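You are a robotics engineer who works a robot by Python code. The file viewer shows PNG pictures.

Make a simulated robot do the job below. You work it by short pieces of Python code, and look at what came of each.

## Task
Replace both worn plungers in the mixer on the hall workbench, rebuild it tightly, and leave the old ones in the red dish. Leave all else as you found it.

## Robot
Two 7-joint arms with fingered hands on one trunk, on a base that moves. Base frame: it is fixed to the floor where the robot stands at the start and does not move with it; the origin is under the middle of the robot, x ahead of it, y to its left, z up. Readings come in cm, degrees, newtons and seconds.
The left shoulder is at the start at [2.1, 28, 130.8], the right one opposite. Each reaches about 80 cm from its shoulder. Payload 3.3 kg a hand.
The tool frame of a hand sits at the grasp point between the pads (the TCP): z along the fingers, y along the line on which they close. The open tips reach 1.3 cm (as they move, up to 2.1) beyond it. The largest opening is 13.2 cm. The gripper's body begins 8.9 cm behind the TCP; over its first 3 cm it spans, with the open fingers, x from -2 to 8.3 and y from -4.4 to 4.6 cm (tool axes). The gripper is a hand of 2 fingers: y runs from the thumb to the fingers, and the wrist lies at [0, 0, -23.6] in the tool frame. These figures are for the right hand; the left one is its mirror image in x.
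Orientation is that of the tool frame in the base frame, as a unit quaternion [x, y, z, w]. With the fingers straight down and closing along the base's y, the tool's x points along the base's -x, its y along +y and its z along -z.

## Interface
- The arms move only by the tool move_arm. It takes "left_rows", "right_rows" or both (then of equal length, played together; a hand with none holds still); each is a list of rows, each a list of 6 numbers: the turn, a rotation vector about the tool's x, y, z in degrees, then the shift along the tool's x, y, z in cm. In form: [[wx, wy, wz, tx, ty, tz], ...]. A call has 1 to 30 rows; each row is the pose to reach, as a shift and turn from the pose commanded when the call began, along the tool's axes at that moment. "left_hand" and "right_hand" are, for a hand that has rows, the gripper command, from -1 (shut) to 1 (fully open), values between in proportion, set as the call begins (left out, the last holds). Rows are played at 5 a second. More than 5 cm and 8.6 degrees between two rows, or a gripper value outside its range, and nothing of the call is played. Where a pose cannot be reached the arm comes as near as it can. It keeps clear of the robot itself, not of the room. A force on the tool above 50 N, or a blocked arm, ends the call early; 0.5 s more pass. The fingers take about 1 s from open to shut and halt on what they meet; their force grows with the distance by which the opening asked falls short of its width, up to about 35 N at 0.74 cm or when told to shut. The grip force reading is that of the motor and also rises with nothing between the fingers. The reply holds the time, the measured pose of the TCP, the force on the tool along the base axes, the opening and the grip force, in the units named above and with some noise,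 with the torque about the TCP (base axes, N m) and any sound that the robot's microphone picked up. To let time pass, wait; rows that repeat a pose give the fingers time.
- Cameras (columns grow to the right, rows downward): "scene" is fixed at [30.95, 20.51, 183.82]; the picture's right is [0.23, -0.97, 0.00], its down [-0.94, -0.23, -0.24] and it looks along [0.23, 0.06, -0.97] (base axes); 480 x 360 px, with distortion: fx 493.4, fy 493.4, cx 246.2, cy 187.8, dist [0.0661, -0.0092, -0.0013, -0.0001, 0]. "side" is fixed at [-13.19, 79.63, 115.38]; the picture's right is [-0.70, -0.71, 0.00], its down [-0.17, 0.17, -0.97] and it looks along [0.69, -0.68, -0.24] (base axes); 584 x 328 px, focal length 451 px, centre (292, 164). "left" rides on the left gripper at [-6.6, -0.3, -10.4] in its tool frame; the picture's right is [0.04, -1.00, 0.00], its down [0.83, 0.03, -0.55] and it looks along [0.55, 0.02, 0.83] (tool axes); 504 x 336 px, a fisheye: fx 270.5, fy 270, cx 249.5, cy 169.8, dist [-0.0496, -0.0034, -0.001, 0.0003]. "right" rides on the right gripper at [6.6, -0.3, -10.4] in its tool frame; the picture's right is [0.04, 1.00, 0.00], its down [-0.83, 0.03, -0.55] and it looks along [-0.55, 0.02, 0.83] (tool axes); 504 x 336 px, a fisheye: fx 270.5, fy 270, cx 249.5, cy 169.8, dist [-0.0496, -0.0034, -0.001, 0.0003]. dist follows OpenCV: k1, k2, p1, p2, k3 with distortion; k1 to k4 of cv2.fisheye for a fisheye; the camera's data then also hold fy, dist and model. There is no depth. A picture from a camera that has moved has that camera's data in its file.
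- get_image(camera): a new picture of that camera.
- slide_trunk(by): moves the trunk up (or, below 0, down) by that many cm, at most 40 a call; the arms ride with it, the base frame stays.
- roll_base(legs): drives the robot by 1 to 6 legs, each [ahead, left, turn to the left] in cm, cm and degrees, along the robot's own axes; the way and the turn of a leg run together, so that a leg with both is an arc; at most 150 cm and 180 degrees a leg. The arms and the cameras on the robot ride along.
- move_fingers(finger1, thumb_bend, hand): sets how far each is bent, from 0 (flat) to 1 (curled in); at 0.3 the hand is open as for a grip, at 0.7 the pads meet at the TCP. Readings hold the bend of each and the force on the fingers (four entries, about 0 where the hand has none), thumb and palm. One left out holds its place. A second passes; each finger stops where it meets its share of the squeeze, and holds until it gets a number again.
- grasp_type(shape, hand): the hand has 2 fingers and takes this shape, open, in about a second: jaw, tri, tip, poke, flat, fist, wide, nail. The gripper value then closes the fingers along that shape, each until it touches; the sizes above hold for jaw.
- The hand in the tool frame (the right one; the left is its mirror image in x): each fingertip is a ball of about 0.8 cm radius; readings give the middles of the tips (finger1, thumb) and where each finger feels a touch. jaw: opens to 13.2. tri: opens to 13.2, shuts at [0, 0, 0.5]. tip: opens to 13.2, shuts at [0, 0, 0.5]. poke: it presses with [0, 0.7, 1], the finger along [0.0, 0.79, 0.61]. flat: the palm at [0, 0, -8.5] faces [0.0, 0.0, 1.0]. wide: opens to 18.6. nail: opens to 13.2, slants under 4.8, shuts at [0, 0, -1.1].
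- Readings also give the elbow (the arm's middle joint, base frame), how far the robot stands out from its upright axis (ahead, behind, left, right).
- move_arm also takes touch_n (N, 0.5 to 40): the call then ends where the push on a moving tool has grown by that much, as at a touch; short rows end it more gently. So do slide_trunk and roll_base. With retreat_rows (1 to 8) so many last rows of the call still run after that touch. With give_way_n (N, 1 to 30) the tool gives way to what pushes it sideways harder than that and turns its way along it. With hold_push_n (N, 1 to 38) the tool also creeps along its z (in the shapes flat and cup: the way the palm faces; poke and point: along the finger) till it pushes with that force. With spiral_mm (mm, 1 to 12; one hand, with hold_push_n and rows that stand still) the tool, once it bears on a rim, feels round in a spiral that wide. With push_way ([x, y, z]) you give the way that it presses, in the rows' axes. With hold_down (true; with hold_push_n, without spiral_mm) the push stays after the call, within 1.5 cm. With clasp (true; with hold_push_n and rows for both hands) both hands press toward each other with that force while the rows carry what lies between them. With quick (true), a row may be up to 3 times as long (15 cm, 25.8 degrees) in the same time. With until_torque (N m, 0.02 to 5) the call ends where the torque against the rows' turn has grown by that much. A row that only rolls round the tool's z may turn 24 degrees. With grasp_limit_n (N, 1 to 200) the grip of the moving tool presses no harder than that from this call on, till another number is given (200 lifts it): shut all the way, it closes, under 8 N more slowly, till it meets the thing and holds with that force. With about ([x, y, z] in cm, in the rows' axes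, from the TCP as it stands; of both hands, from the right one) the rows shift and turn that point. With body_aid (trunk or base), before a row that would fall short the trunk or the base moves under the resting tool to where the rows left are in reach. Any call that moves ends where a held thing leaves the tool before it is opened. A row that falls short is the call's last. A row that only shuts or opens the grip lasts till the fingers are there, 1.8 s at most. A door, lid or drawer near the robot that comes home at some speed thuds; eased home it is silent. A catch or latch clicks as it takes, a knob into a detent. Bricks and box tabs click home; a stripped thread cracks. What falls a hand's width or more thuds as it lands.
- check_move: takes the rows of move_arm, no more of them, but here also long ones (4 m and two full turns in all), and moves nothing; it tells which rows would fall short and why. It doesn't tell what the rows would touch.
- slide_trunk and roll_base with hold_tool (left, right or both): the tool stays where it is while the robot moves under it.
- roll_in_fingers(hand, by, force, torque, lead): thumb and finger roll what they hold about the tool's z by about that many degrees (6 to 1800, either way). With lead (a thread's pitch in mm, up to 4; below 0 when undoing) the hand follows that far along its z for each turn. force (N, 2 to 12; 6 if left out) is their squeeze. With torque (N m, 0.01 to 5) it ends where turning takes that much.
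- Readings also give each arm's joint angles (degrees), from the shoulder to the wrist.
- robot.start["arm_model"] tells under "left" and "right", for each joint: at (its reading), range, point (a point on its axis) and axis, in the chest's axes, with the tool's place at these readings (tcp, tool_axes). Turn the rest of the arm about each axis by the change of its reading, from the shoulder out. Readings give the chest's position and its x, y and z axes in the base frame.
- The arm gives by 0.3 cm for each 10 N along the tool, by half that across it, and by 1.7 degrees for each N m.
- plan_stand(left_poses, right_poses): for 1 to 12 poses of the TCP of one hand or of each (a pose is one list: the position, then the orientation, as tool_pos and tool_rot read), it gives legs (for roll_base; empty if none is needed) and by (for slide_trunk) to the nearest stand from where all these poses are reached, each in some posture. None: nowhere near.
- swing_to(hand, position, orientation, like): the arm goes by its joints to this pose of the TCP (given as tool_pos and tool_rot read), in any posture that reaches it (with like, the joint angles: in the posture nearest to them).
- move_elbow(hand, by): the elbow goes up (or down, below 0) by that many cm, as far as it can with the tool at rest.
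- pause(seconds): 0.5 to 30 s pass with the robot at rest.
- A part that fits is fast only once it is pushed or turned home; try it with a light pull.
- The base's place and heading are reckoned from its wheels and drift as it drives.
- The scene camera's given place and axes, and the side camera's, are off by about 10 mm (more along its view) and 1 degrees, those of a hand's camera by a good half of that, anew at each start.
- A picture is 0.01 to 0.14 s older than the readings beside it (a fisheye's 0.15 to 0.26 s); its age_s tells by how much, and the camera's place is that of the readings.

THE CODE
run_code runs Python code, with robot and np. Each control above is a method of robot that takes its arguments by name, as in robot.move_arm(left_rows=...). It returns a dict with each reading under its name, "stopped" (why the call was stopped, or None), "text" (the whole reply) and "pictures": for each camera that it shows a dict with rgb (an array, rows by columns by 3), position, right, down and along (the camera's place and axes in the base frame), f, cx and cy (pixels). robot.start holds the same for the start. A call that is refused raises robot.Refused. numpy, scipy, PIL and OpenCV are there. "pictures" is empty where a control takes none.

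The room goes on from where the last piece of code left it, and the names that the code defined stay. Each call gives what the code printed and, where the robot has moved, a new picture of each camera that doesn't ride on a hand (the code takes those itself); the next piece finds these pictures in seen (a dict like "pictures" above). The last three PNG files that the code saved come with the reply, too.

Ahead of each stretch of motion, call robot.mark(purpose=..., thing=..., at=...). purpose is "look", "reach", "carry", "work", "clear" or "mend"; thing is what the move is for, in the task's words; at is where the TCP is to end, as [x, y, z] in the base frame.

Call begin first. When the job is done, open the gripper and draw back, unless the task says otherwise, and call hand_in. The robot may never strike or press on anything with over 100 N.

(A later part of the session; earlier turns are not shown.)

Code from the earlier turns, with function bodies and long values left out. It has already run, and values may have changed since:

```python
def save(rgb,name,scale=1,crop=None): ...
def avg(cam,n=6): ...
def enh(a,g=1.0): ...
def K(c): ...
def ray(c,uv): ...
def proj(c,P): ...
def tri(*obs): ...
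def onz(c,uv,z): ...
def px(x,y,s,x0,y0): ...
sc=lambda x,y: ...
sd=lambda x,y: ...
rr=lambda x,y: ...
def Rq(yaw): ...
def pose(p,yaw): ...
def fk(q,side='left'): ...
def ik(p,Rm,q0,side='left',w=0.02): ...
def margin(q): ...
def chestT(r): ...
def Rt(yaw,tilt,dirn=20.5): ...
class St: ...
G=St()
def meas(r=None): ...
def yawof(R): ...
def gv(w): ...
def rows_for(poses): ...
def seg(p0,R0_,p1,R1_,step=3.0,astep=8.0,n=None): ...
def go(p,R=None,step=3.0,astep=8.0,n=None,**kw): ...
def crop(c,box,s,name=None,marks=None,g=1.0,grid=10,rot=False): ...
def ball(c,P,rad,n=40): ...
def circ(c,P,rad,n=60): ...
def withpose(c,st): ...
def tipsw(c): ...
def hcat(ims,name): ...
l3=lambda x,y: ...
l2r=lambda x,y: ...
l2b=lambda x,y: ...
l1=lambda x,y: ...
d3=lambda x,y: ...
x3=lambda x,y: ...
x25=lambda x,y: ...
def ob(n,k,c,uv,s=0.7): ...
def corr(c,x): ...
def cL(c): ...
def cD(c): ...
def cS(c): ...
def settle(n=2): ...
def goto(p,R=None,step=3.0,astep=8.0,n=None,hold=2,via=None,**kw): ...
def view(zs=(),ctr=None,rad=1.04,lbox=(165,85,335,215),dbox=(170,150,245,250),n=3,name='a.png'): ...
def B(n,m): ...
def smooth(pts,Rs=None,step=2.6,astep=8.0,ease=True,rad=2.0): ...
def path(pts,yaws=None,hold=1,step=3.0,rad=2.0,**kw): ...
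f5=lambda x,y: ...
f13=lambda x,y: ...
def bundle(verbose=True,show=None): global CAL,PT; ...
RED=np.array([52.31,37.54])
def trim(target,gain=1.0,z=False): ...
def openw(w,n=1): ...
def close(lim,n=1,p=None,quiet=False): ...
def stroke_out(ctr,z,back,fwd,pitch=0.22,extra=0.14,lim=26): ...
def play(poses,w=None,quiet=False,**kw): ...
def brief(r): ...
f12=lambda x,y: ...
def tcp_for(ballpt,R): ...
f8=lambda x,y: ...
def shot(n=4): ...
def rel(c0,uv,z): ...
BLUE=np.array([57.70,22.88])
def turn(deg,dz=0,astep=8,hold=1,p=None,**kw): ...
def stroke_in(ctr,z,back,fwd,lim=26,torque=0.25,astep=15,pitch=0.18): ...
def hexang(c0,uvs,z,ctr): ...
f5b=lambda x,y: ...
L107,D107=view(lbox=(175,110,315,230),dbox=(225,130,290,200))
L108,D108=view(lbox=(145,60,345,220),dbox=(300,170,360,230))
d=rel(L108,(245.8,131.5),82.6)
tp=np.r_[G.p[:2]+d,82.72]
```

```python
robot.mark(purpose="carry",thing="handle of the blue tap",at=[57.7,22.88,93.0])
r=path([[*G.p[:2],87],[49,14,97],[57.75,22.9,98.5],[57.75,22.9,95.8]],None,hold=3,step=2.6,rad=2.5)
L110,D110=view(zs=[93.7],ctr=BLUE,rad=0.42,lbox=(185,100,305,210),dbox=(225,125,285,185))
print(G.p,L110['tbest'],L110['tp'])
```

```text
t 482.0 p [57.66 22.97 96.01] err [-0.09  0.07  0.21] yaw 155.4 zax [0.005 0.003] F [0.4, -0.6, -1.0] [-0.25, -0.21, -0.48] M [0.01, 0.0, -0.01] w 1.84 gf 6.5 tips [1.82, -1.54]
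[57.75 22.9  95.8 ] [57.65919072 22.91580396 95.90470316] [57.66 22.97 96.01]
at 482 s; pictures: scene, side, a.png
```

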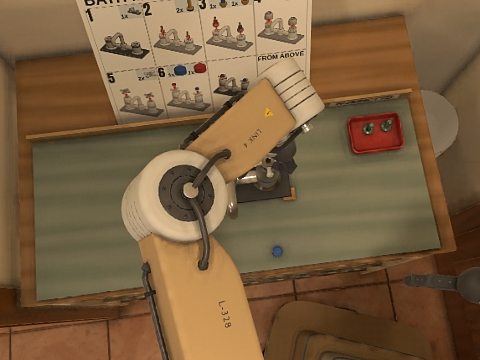

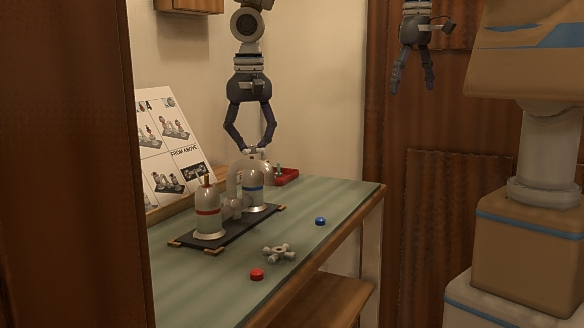

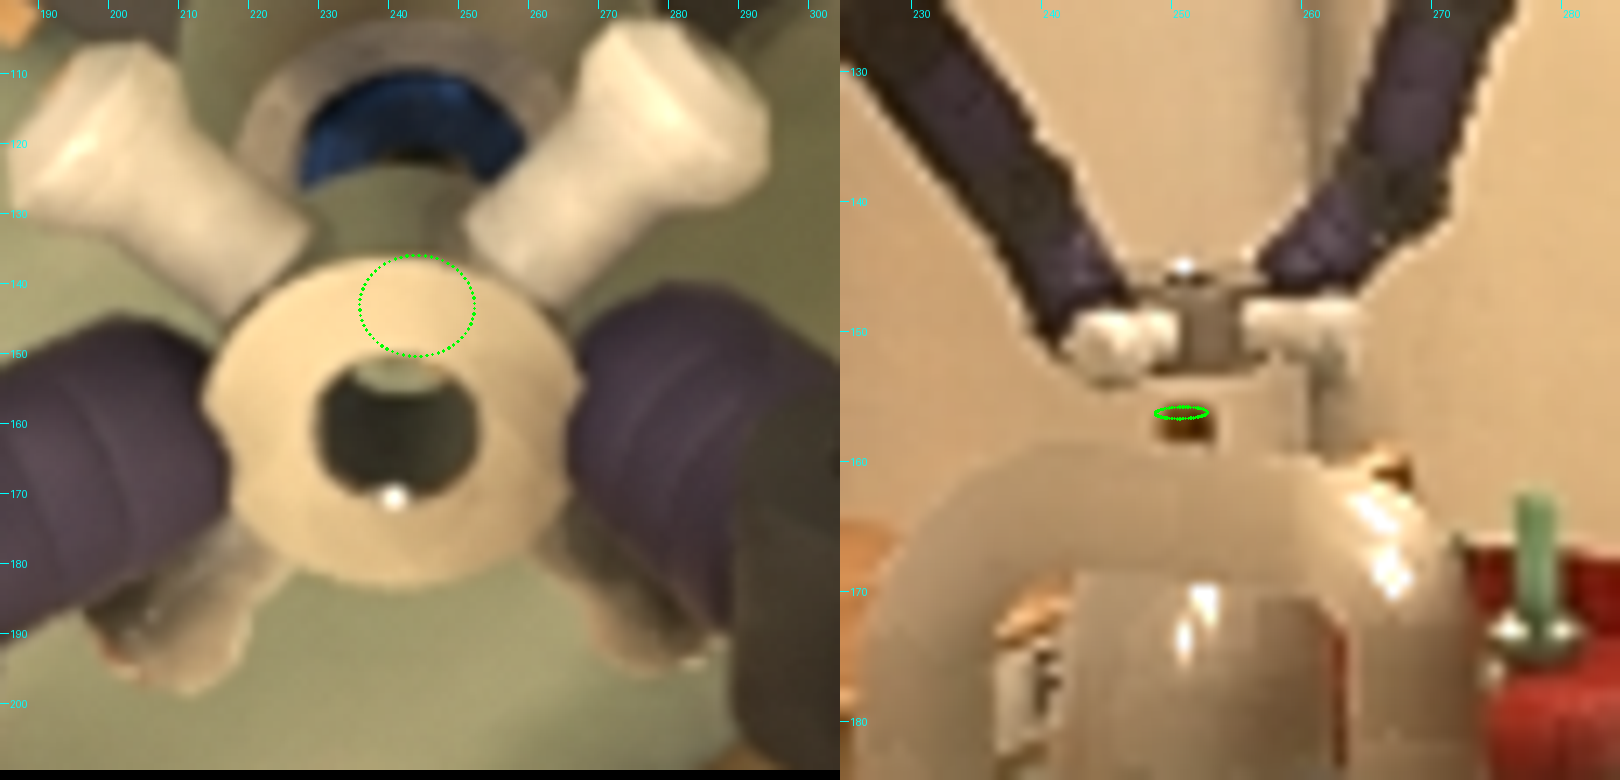

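```python
c=cL(L107)
for uv in [(217.7,191),(271,191),(244,170.7),(205.5,190),(283,190),(244,159.7)]: print(uv,onz(c,uv,91.6))
c=cL(L110)
hub=onz(c,(241.3,160.7),L110['tbest'][2]-0.17);print('hub',hub,hub-L110['tbest'])
im=crop(c,(205,92,285,142),18,None,[circ(c,[*BLUE,91.6],1.03),circ(c,[*BLUE,91.6],1.48),circ(c,[*BLUE,91.6],0.42)],g=1.3)
hcat([im],'a.png')
```

```text
(217.7, 191) [56.84 22.12 91.6 ]
(271, 191) [58.38 23.5  91.6 ]
(244, 170.7) [56.97 23.52 91.6 ]
(205.5, 190) [56.45 21.83 91.6 ]
(283, 190) [58.7  23.85 91.6 ]
(244, 159.7) [56.66 23.88 91.6 ]
hub [57.46 22.89 95.73] [-0.19919072 -0.02580396 -0.17470316]
at 482 s; pictures: a.png
```

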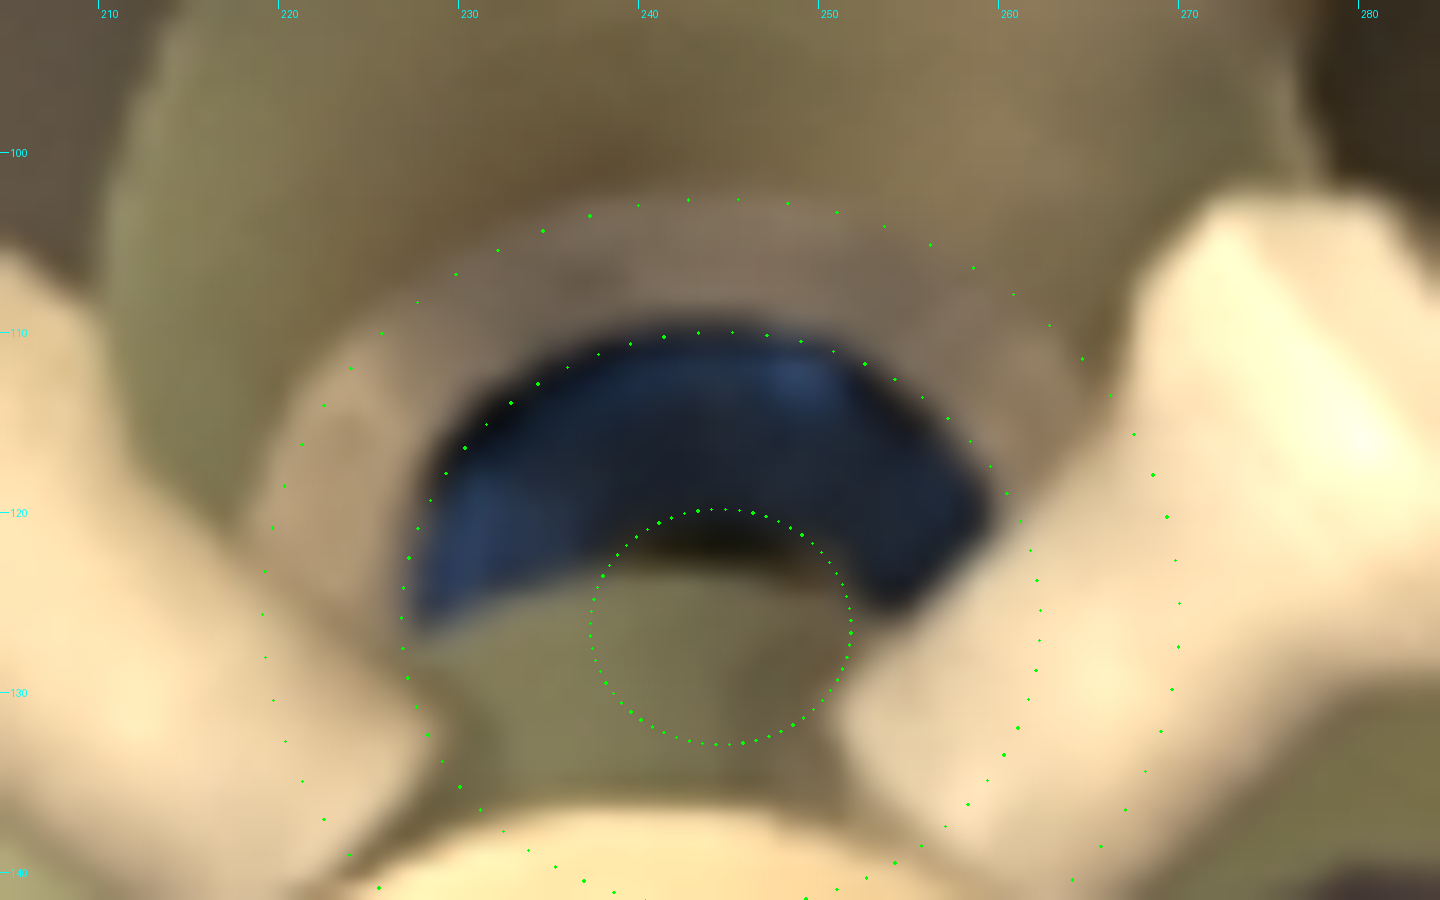

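```python
d=np.array([0.23,0.0,0])
r=goto(np.r_[(G.p+d)[:2],92.7],via=[(G.p+d+[0,0,-.3],None,.25)],step=0.22,hold=0,touch_n=2)
L111,D111=view(zs=[93.7],ctr=BLUE,rad=0.42,lbox=(185,100,305,210),dbox=(225,125,285,185))
print(G.p,L111['tbest'],L111['tp'])
```

```text
t 485.0 p [57.84 22.89 93.72] err [-0.14 -0.01  0.  ] yaw 155.4 zax [0.005 0.003] F [0.8, 0.0, -0.3]  M [0.03, -0.01, 0.02] w 1.99 gf 7.9 tips [1.82, -1.54]
   >> stopped in row 12 (left hand): the force on the tool changed by as much as was asked; the commanded pose now lies on the row's line, as far along as the tool got
[57.98 22.9  93.72] [57.86669072 22.89830396 93.71720316] [57.84 22.89 93.72]
at 485 s; pictures: scene, side, a.png
```

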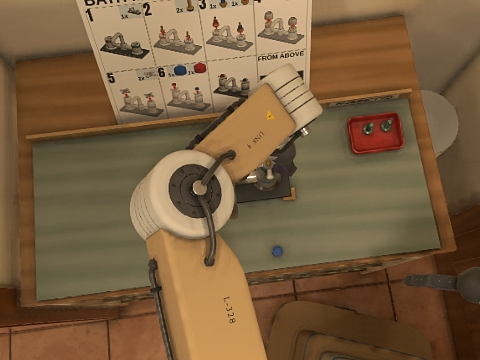

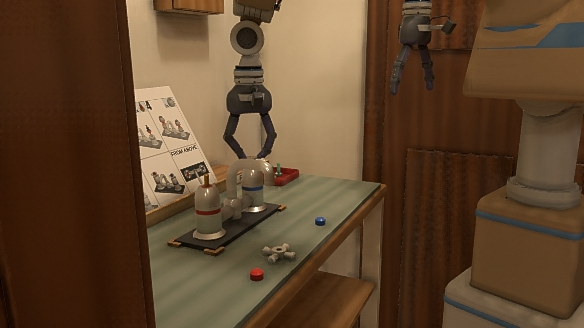

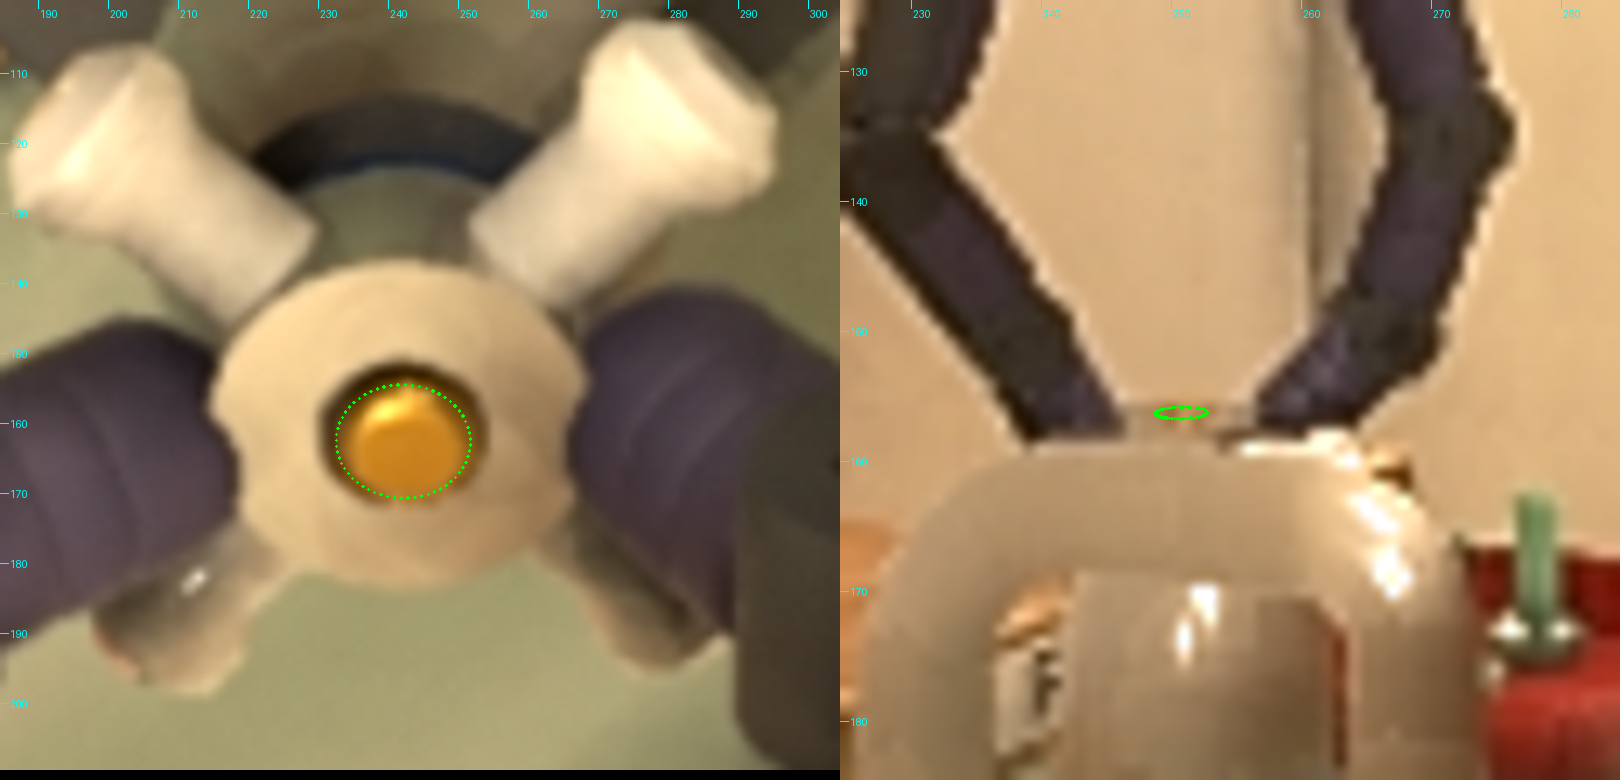

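```python
r=goto(np.r_[G.p[:2],92.65],step=0.18,hold=1,touch_n=4)
L112,D112=view(zs=[93.7],ctr=BLUE,rad=0.42,lbox=(185,100,305,210),dbox=(225,125,285,185))
print(G.p,L112['tbest'],L112['tp'],r['text'][-300:])
```

```text
t 486.8 p [57.93 22.88 93.11] err [-0.05 -0.02  0.  ] yaw 155.4 zax [0.007 0.003] F [2.5, 1.8, 0.9]  M [0.01, -0.02, 0.02] w 1.97 gf 13.2 tips [1.74, -1.54]
   >> stopped in row 6 (left hand): the force on the tool changed by as much as was asked; the commanded pose now lies on the row's line, as far along as the tool got
[57.98 22.9  93.11] [57.91680506 22.88468235 93.08293222] [57.93 22.88 93.11] 1, 34.2]
chest position: [12.74, -12.64, 129.55]
chest axes: [[0.9999, 0.0014, -0.0113], [-0.0014, 1.0, -0.0021], [0.0113, 0.0021, 0.9999]]
stopped in row 6 (left hand): the force on the tool changed by as much as was asked; the commanded pose now lies on the row's line, as far along as the tool got
at 487 s; pictures: scene, side, a.png
```

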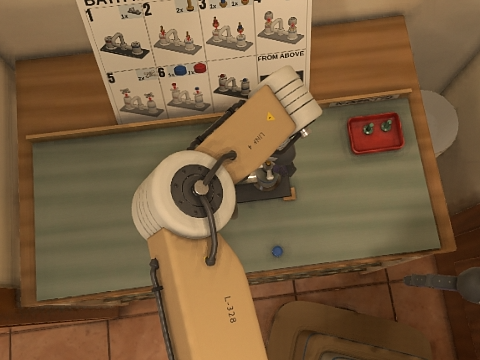

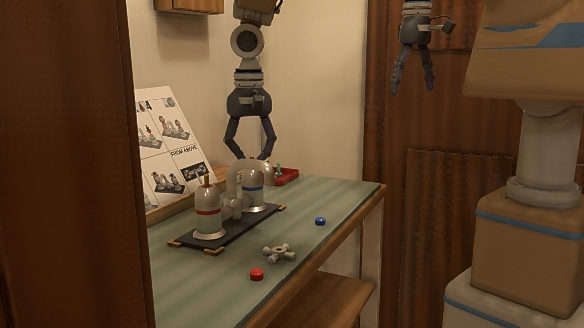

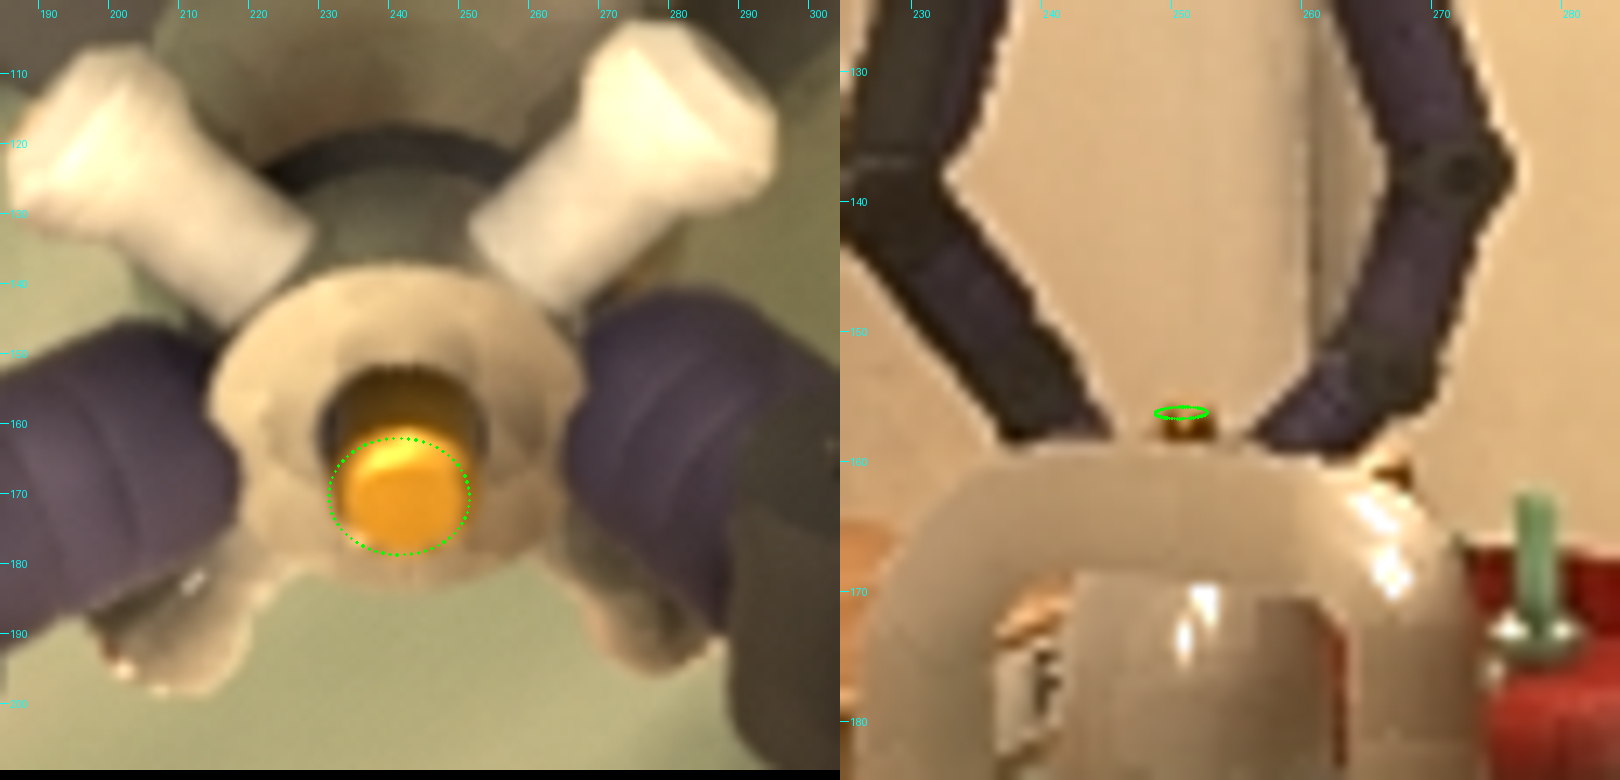

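```python
robot.mark(purpose="clear",thing="handle of the blue tap",at=[57.9,22.9,98.5])
openw(4.1,n=3)
r=goto([*G.p[:2],95.8],step=1.4,hold=0)
robot.mark(purpose="reach",thing="handle of the red tap",at=[37.75,33.3,82.75])
r=path([[*G.p[:2],99.3],[43.5,29.5,99.0],[37.85,33.35,92],[37.85,33.35,86.3]],None,hold=3,step=2.8,rad=2.5)
L113,D113=view(lbox=(145,60,345,220),dbox=(180,140,300,280))
print(G.p,L113['tbest'],L113['tp'])
```

```text
t 489.1 p [57.94 23.07 95.88] err [-0.04  0.17  0.08] yaw 155.4 zax [0.007 0.003] F [-0.2, 1.1, 0.5]  M [-0.04, 0.03, 0.02] w 4.3 gf 0.2 tips [2.94, -2.92]
t 492.8 p [37.91 33.27 86.16] err [ 0.06 -0.08 -0.14] yaw 155.4 zax [0.005 0.003] F [0.1, -0.8, 0.6] [0.02, 0.02, -0.07] M [-0.01, 0.01, 0.05] w 4.29 gf 0.1 tips [2.94, -2.92]
[37.85 33.35 86.3 ] [37.86169072 33.28330396 86.25470316] [37.91 33.27 86.16]
at 493 s; pictures: scene, side, a.png
```

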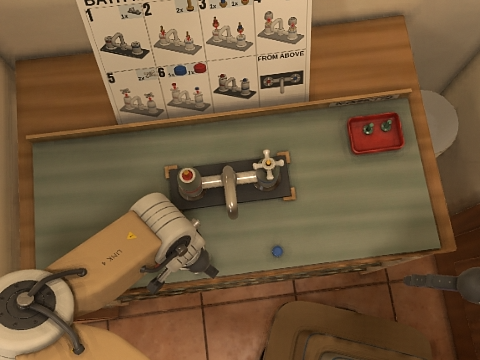

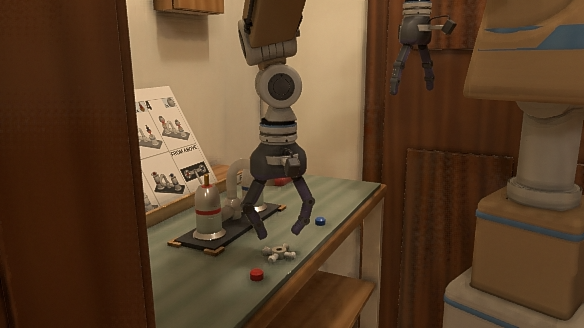

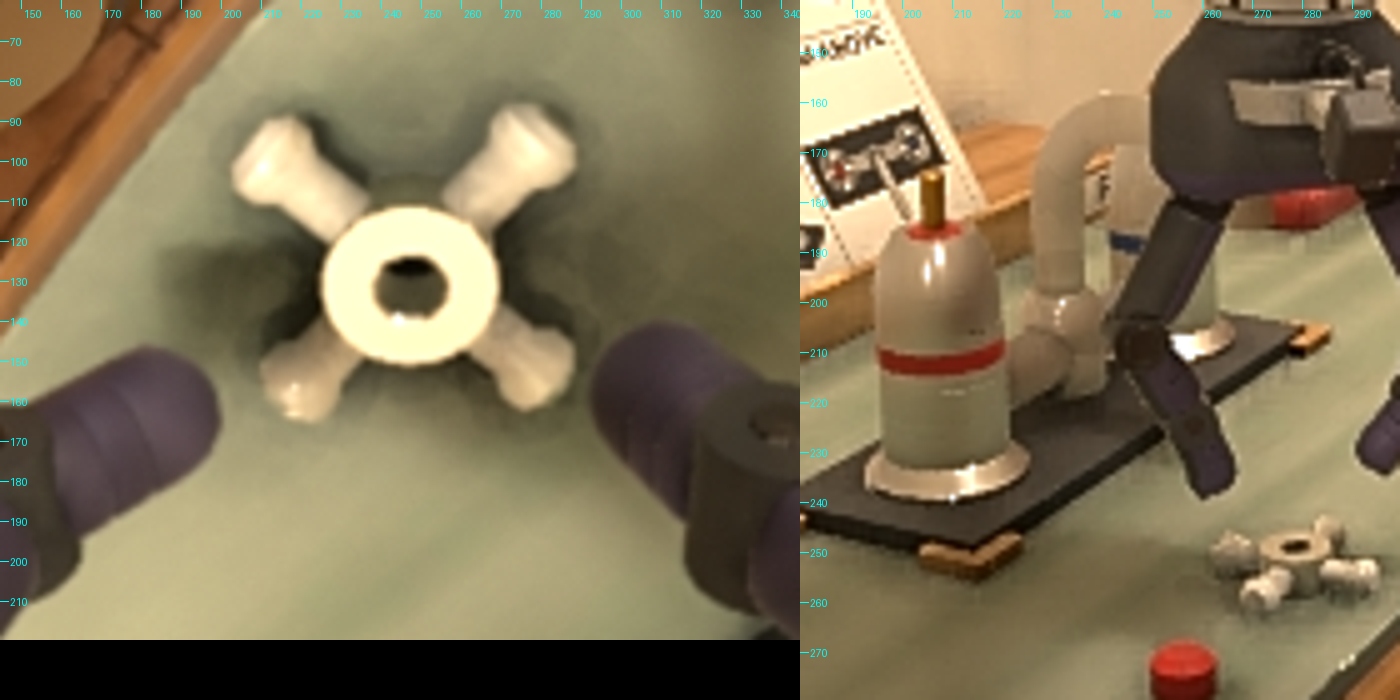

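```python
d=rel(L113,(247.2,131.3),82.6)+np.array([-0.418,-0.908])*0.13;print(d)
tp=np.r_[G.p[:2]+d,82.75]
r=goto(tp,via=[([*tp[:2],83.6],None,1.0)],step=0.4,hold=1)
r=close(14,n=5)
L114,D114=view(lbox=(165,90,325,220),dbox=(245,210,315,280))
```

```text
[ 0.07396928 -0.08134396]
t 494.3 p [37.85 33.34 82.7 ] err [-0.07  0.07 -0.05] yaw 155.4 zax [0.005 0.003] F [0.2, 1.1, -0.3]  M [0.02, -0.01, -0.04] w 4.29 gf 0.1 tips [2.94, -2.92]
t 496.7 p [37.83 33.34 82.7 ] err [-0.09  0.07 -0.05] yaw 155.4 zax [0.005 0.003] F [1.1, 0.1, -0.4] [-0.14, 0.22, 0.12] M [0.02, -0.01, -0.02] w 2.18 gf 6.4 tips [1.79, -1.79]
at 497 s; pictures: scene, side, a.png
```

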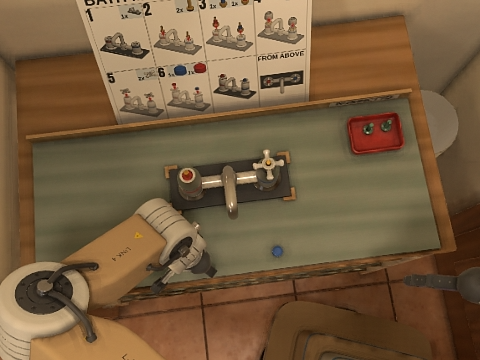

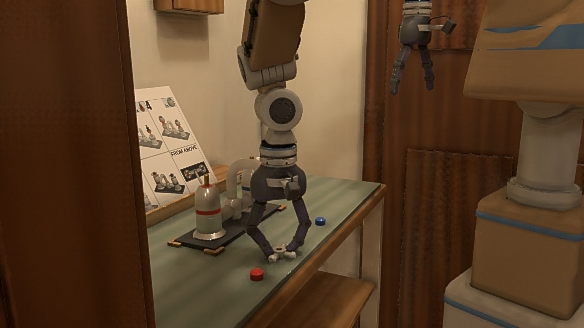

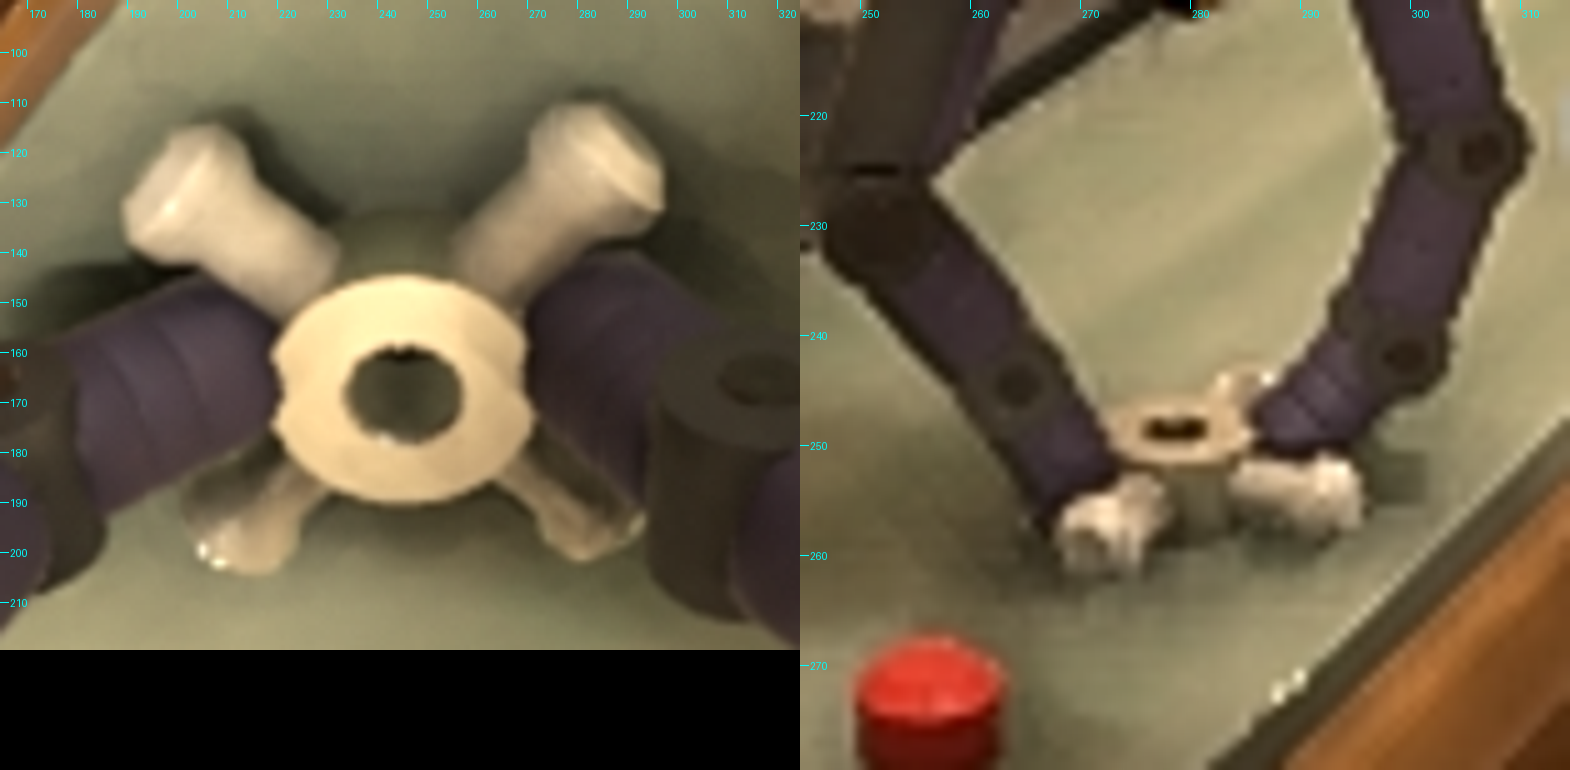

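```python
h=rel(L114,(245.3,168.3),82.6);print(h)
robot.mark(purpose="carry",thing="handle of the red tap",at=[*RED,93.0])
t=np.array(RED)-h+[0.05,0]
r=path([[*G.p[:2],87],[41.5,34.8,97],[*t,98.5],[*t,95.8]],None,hold=3,step=2.6,rad=2.5)
L115,D115=view(zs=[93.7],ctr=RED,rad=0.42,lbox=(185,100,305,210),dbox=(180,145,240,205))
c=cL(L115)
hcat([crop(c,(205,92,285,142),18,None,[circ(c,[*RED,91.6],1.03),circ(c,[*RED,91.6],1.48),circ(c,[*RED,91.6],0.42)],g=1.3)],'b.png')
print(G.p,L115['tbest'],L115['tp'])
```

```text
[ 0.21882464 -0.07763198]
t 500.0 p [52.08 37.65 95.8 ] err [-0.06  0.03  0.  ] yaw 155.4 zax [0.005 0.003] F [0.0, 0.3, 0.4] [0.2, -0.02, -0.59] M [-0.01, -0.02, 0.02] w 2.05 gf 14.3 tips [1.69, -1.76]
[52.14117536 37.61763198 95.8       ] [52.0622784  37.60461995 95.83470316] [52.08 37.65 95.8 ]
at 500 s; pictures: scene, side, a.png, b.png
```

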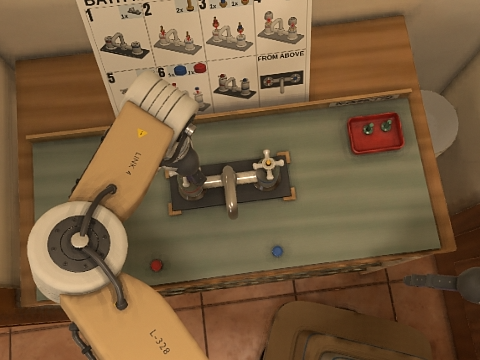

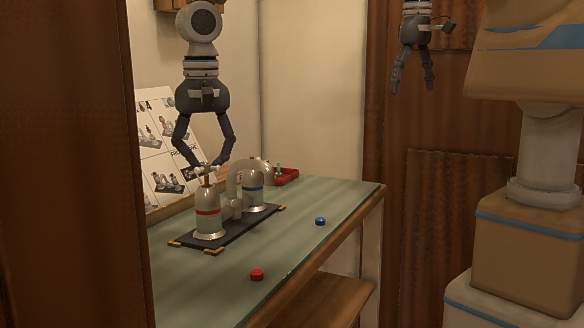

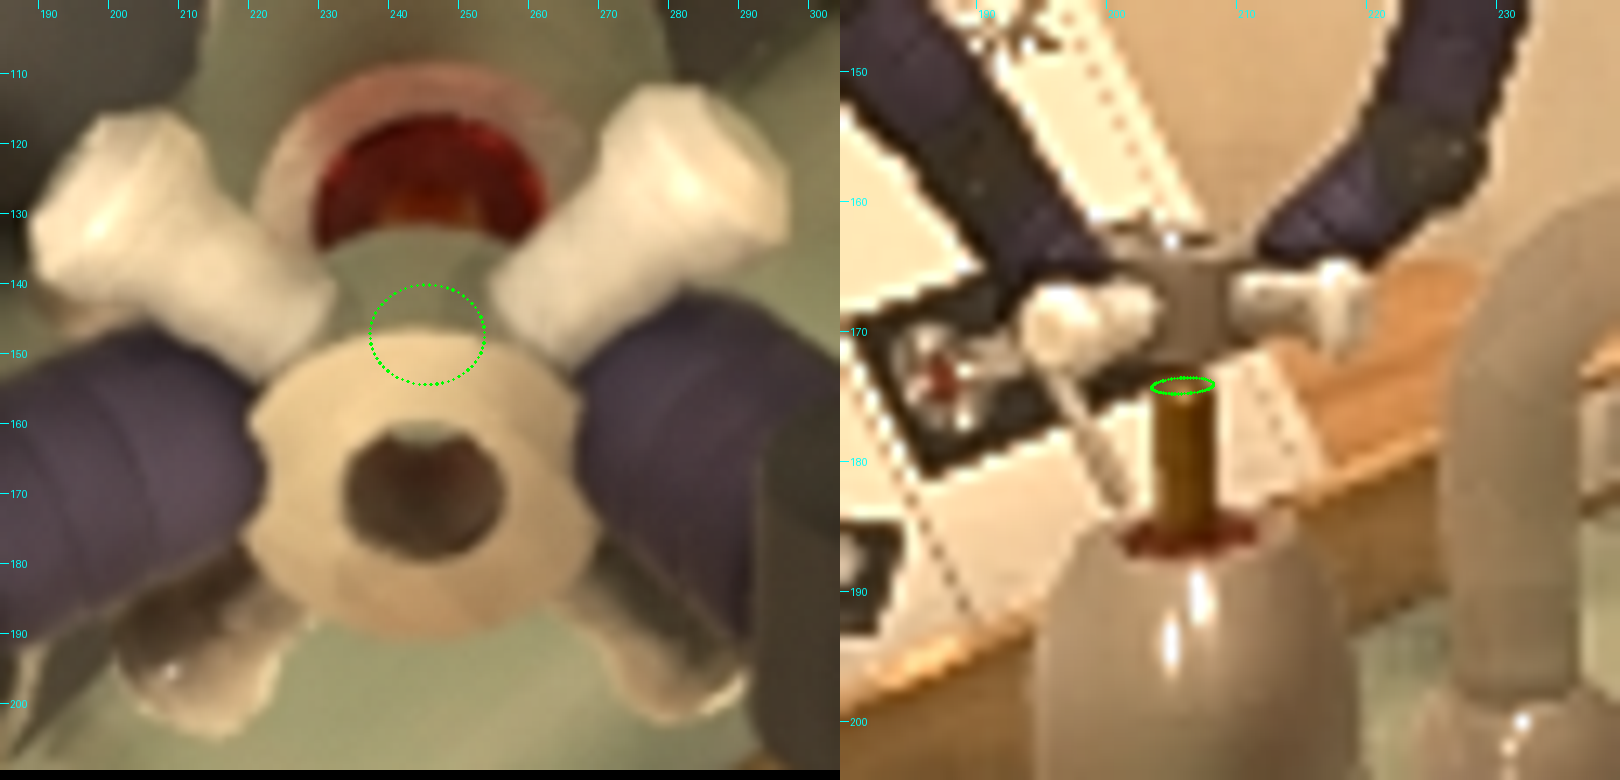

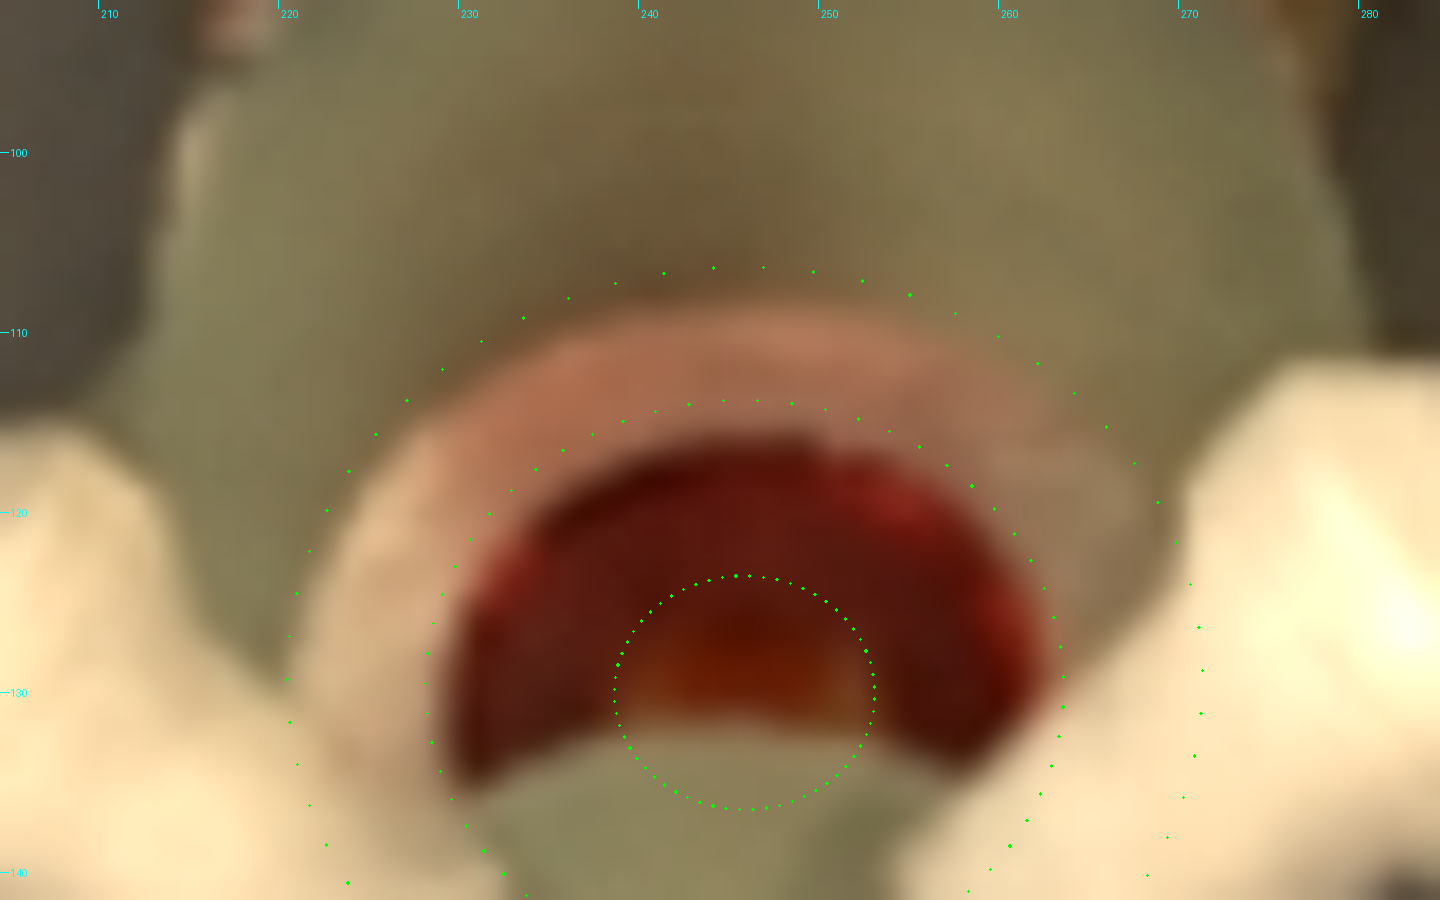

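```python
c=cL(L115)
ax=onz(c,(245.9,131.6),91.6);hub=onz(c,(245.1,169.7),L115['tbest'][2]-0.08);d=np.r_[(ax-hub)[:2],0];print(ax,hub,d)
r=goto(np.r_[(G.p+d)[:2],92.7],via=[(G.p+d+[0,0,-.3],None,.25)],step=0.22,hold=0,touch_n=3.5)
L116,D116=view(zs=[93.7],ctr=RED,rad=0.42,lbox=(185,100,305,210),dbox=(180,145,240,205))
print(G.p,L116['tbest'],L116['tp'])
```

```text
[52.4 37.5 91.6] [52.31 37.53 95.75] [ 0.09 -0.03  0.  ]
t 501.8 p [52.15 37.52 94.93] err [-0.08 -0.07  0.  ] yaw 155.4 zax [0.007 0.003] F [0.8, 1.0, -0.6]  M [-0.03, 0.0, -0.02] w 2.06 gf 13.8 tips [1.65, -1.76]
   >> stopped in row 7 (left hand): the force on the tool changed by as much as was asked; the commanded pose now lies on the row's line, as far along as the tool got
[52.23117536 37.58763198 94.93      ] [52.16489274 37.56349834 94.93543222] [52.15 37.52 94.93]
at 502 s; pictures: scene, side, a.png
```

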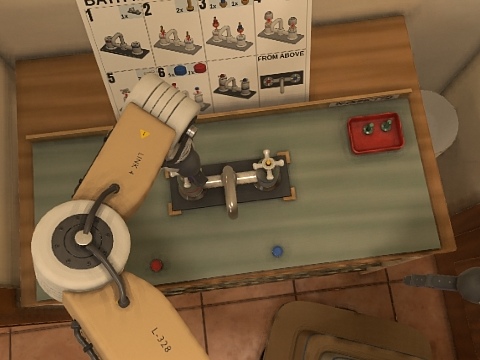

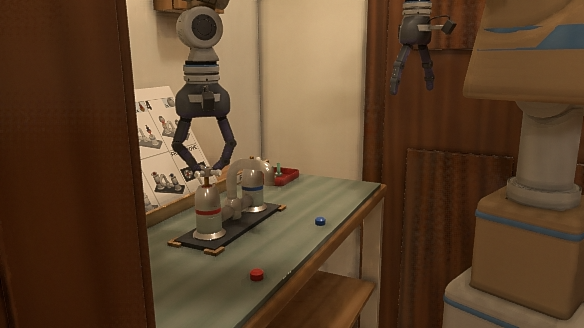

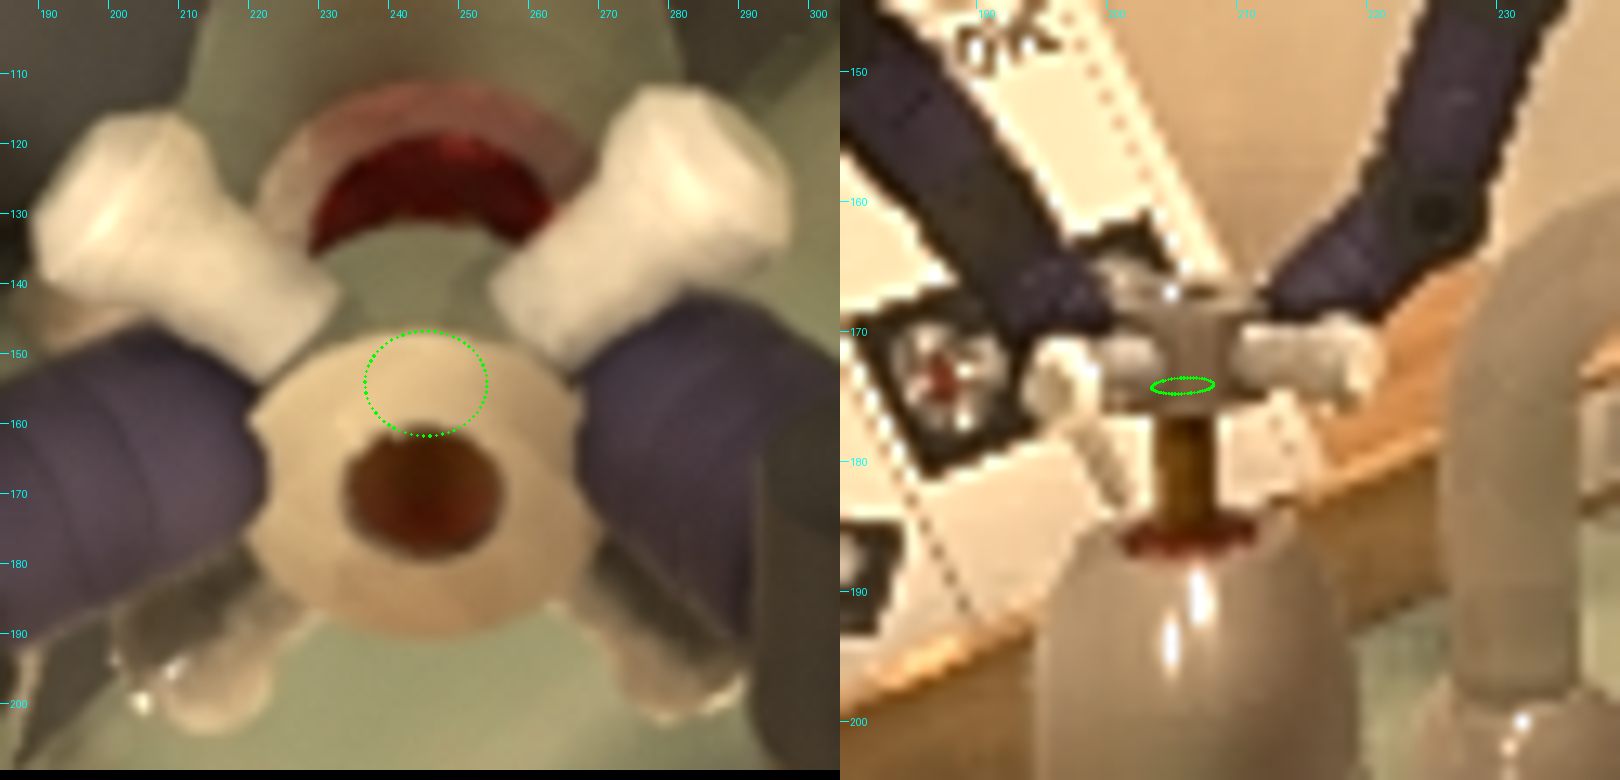

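```python
c=cL(L116)
hub=onz(c,(245.0,169.7),L116['tbest'][2]-0.08);print(hub)
hcat([crop(c,(205,98,285,148),18,None,[circ(c,[*hub[:2],91.6],1.03),circ(c,[*hub[:2],91.6],1.48),circ(c,[*hub[:2],hub[2]-1.33],1.2)],g=1.3)],'a.png')
c=cL(L111)
hub=onz(c,(242.2,161.2),L111['tbest'][2]-0.15);print(hub)
hcat([crop(c,(205,98,285,148),18,None,[circ(c,[*hub[:2],91.6],1.03),circ(c,[*hub[:2],91.6],1.48),circ(c,[*hub[:2],hub[2]-1.33],1.2)],g=1.3)],'b.png')
print(G.r['left_mean force'],G.r['left_contact_force'])
```

```text
[52.4  37.48 94.86]
[57.7  22.88 93.57]
Traceback (most recent call last):
  File "code119", line 7, in <module>
    print(G.r['left_mean force'],G.r['left_contact_force'])
          ~~~^^^^^^^^^^^^^^^^^^^
KeyError: 'left_mean force'
at 502 s; pictures: a.png, b.png
```

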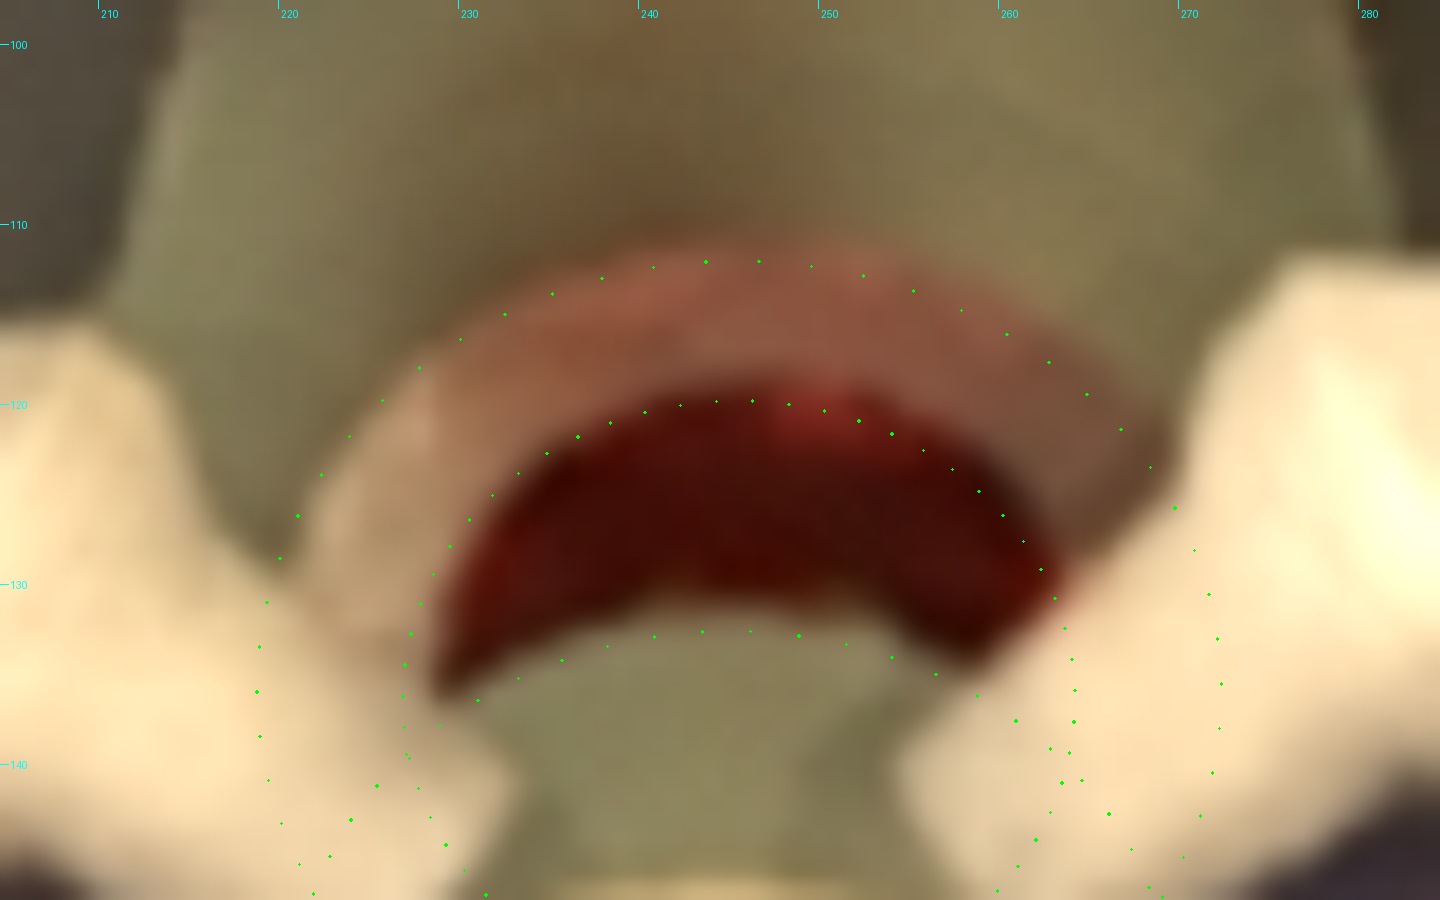

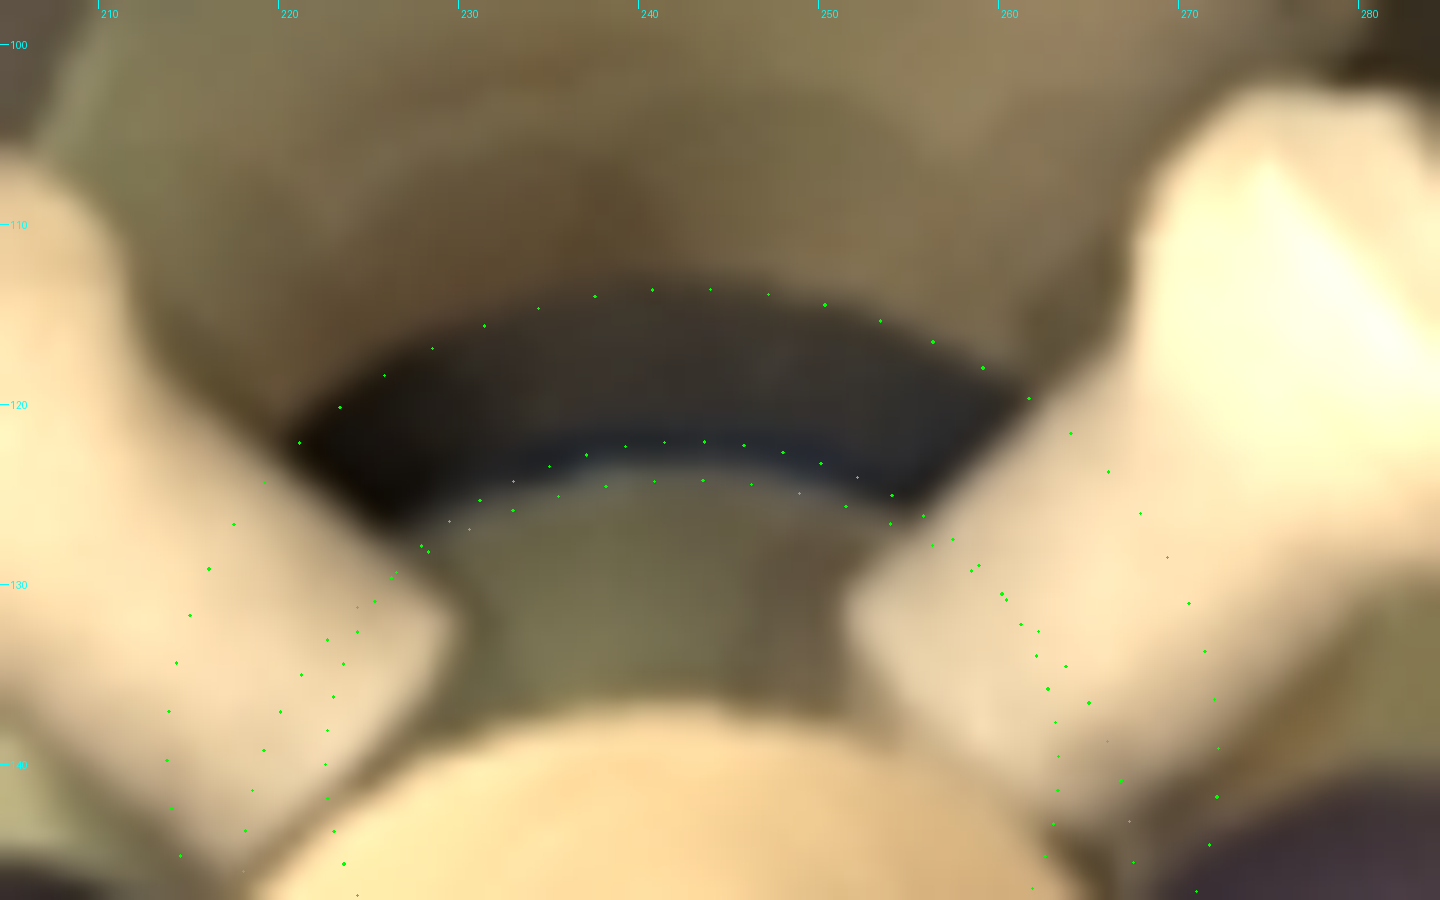

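```python
d=np.r_[np.array([0.418,0.908])*0.06,0]
r=goto(np.r_[(G.p+d)[:2],92.65],via=[(G.p+d+[0,0,-.1],None,.25)],step=0.2,hold=1,touch_n=5)
L117,D117=view(zs=[93.7],ctr=RED,rad=0.42,lbox=(185,100,305,210),dbox=(180,145,240,205))
print(G.p,L117['tbest'],L117['tp'])
```

```text
t 504.9 p [52.23 37.59 93.1 ] err [-0.03 -0.05  0.  ] yaw 155.4 zax [0.005 0.003] F [-2.5, 0.2, 1.6]  M [-0.01, -0.02, 0.01] w 2.11 gf 14.4 tips [1.65, -1.76]
   >> stopped in row 13 (left hand): the force on the tool changed by as much as was asked; the commanded pose now lies on the row's line, as far along as the tool got
[52.25625536 37.64211198 93.1       ] [52.2098184  37.61435995 93.09970316] [52.23 37.59 93.1 ]
at 505 s; pictures: scene, side, a.png
```

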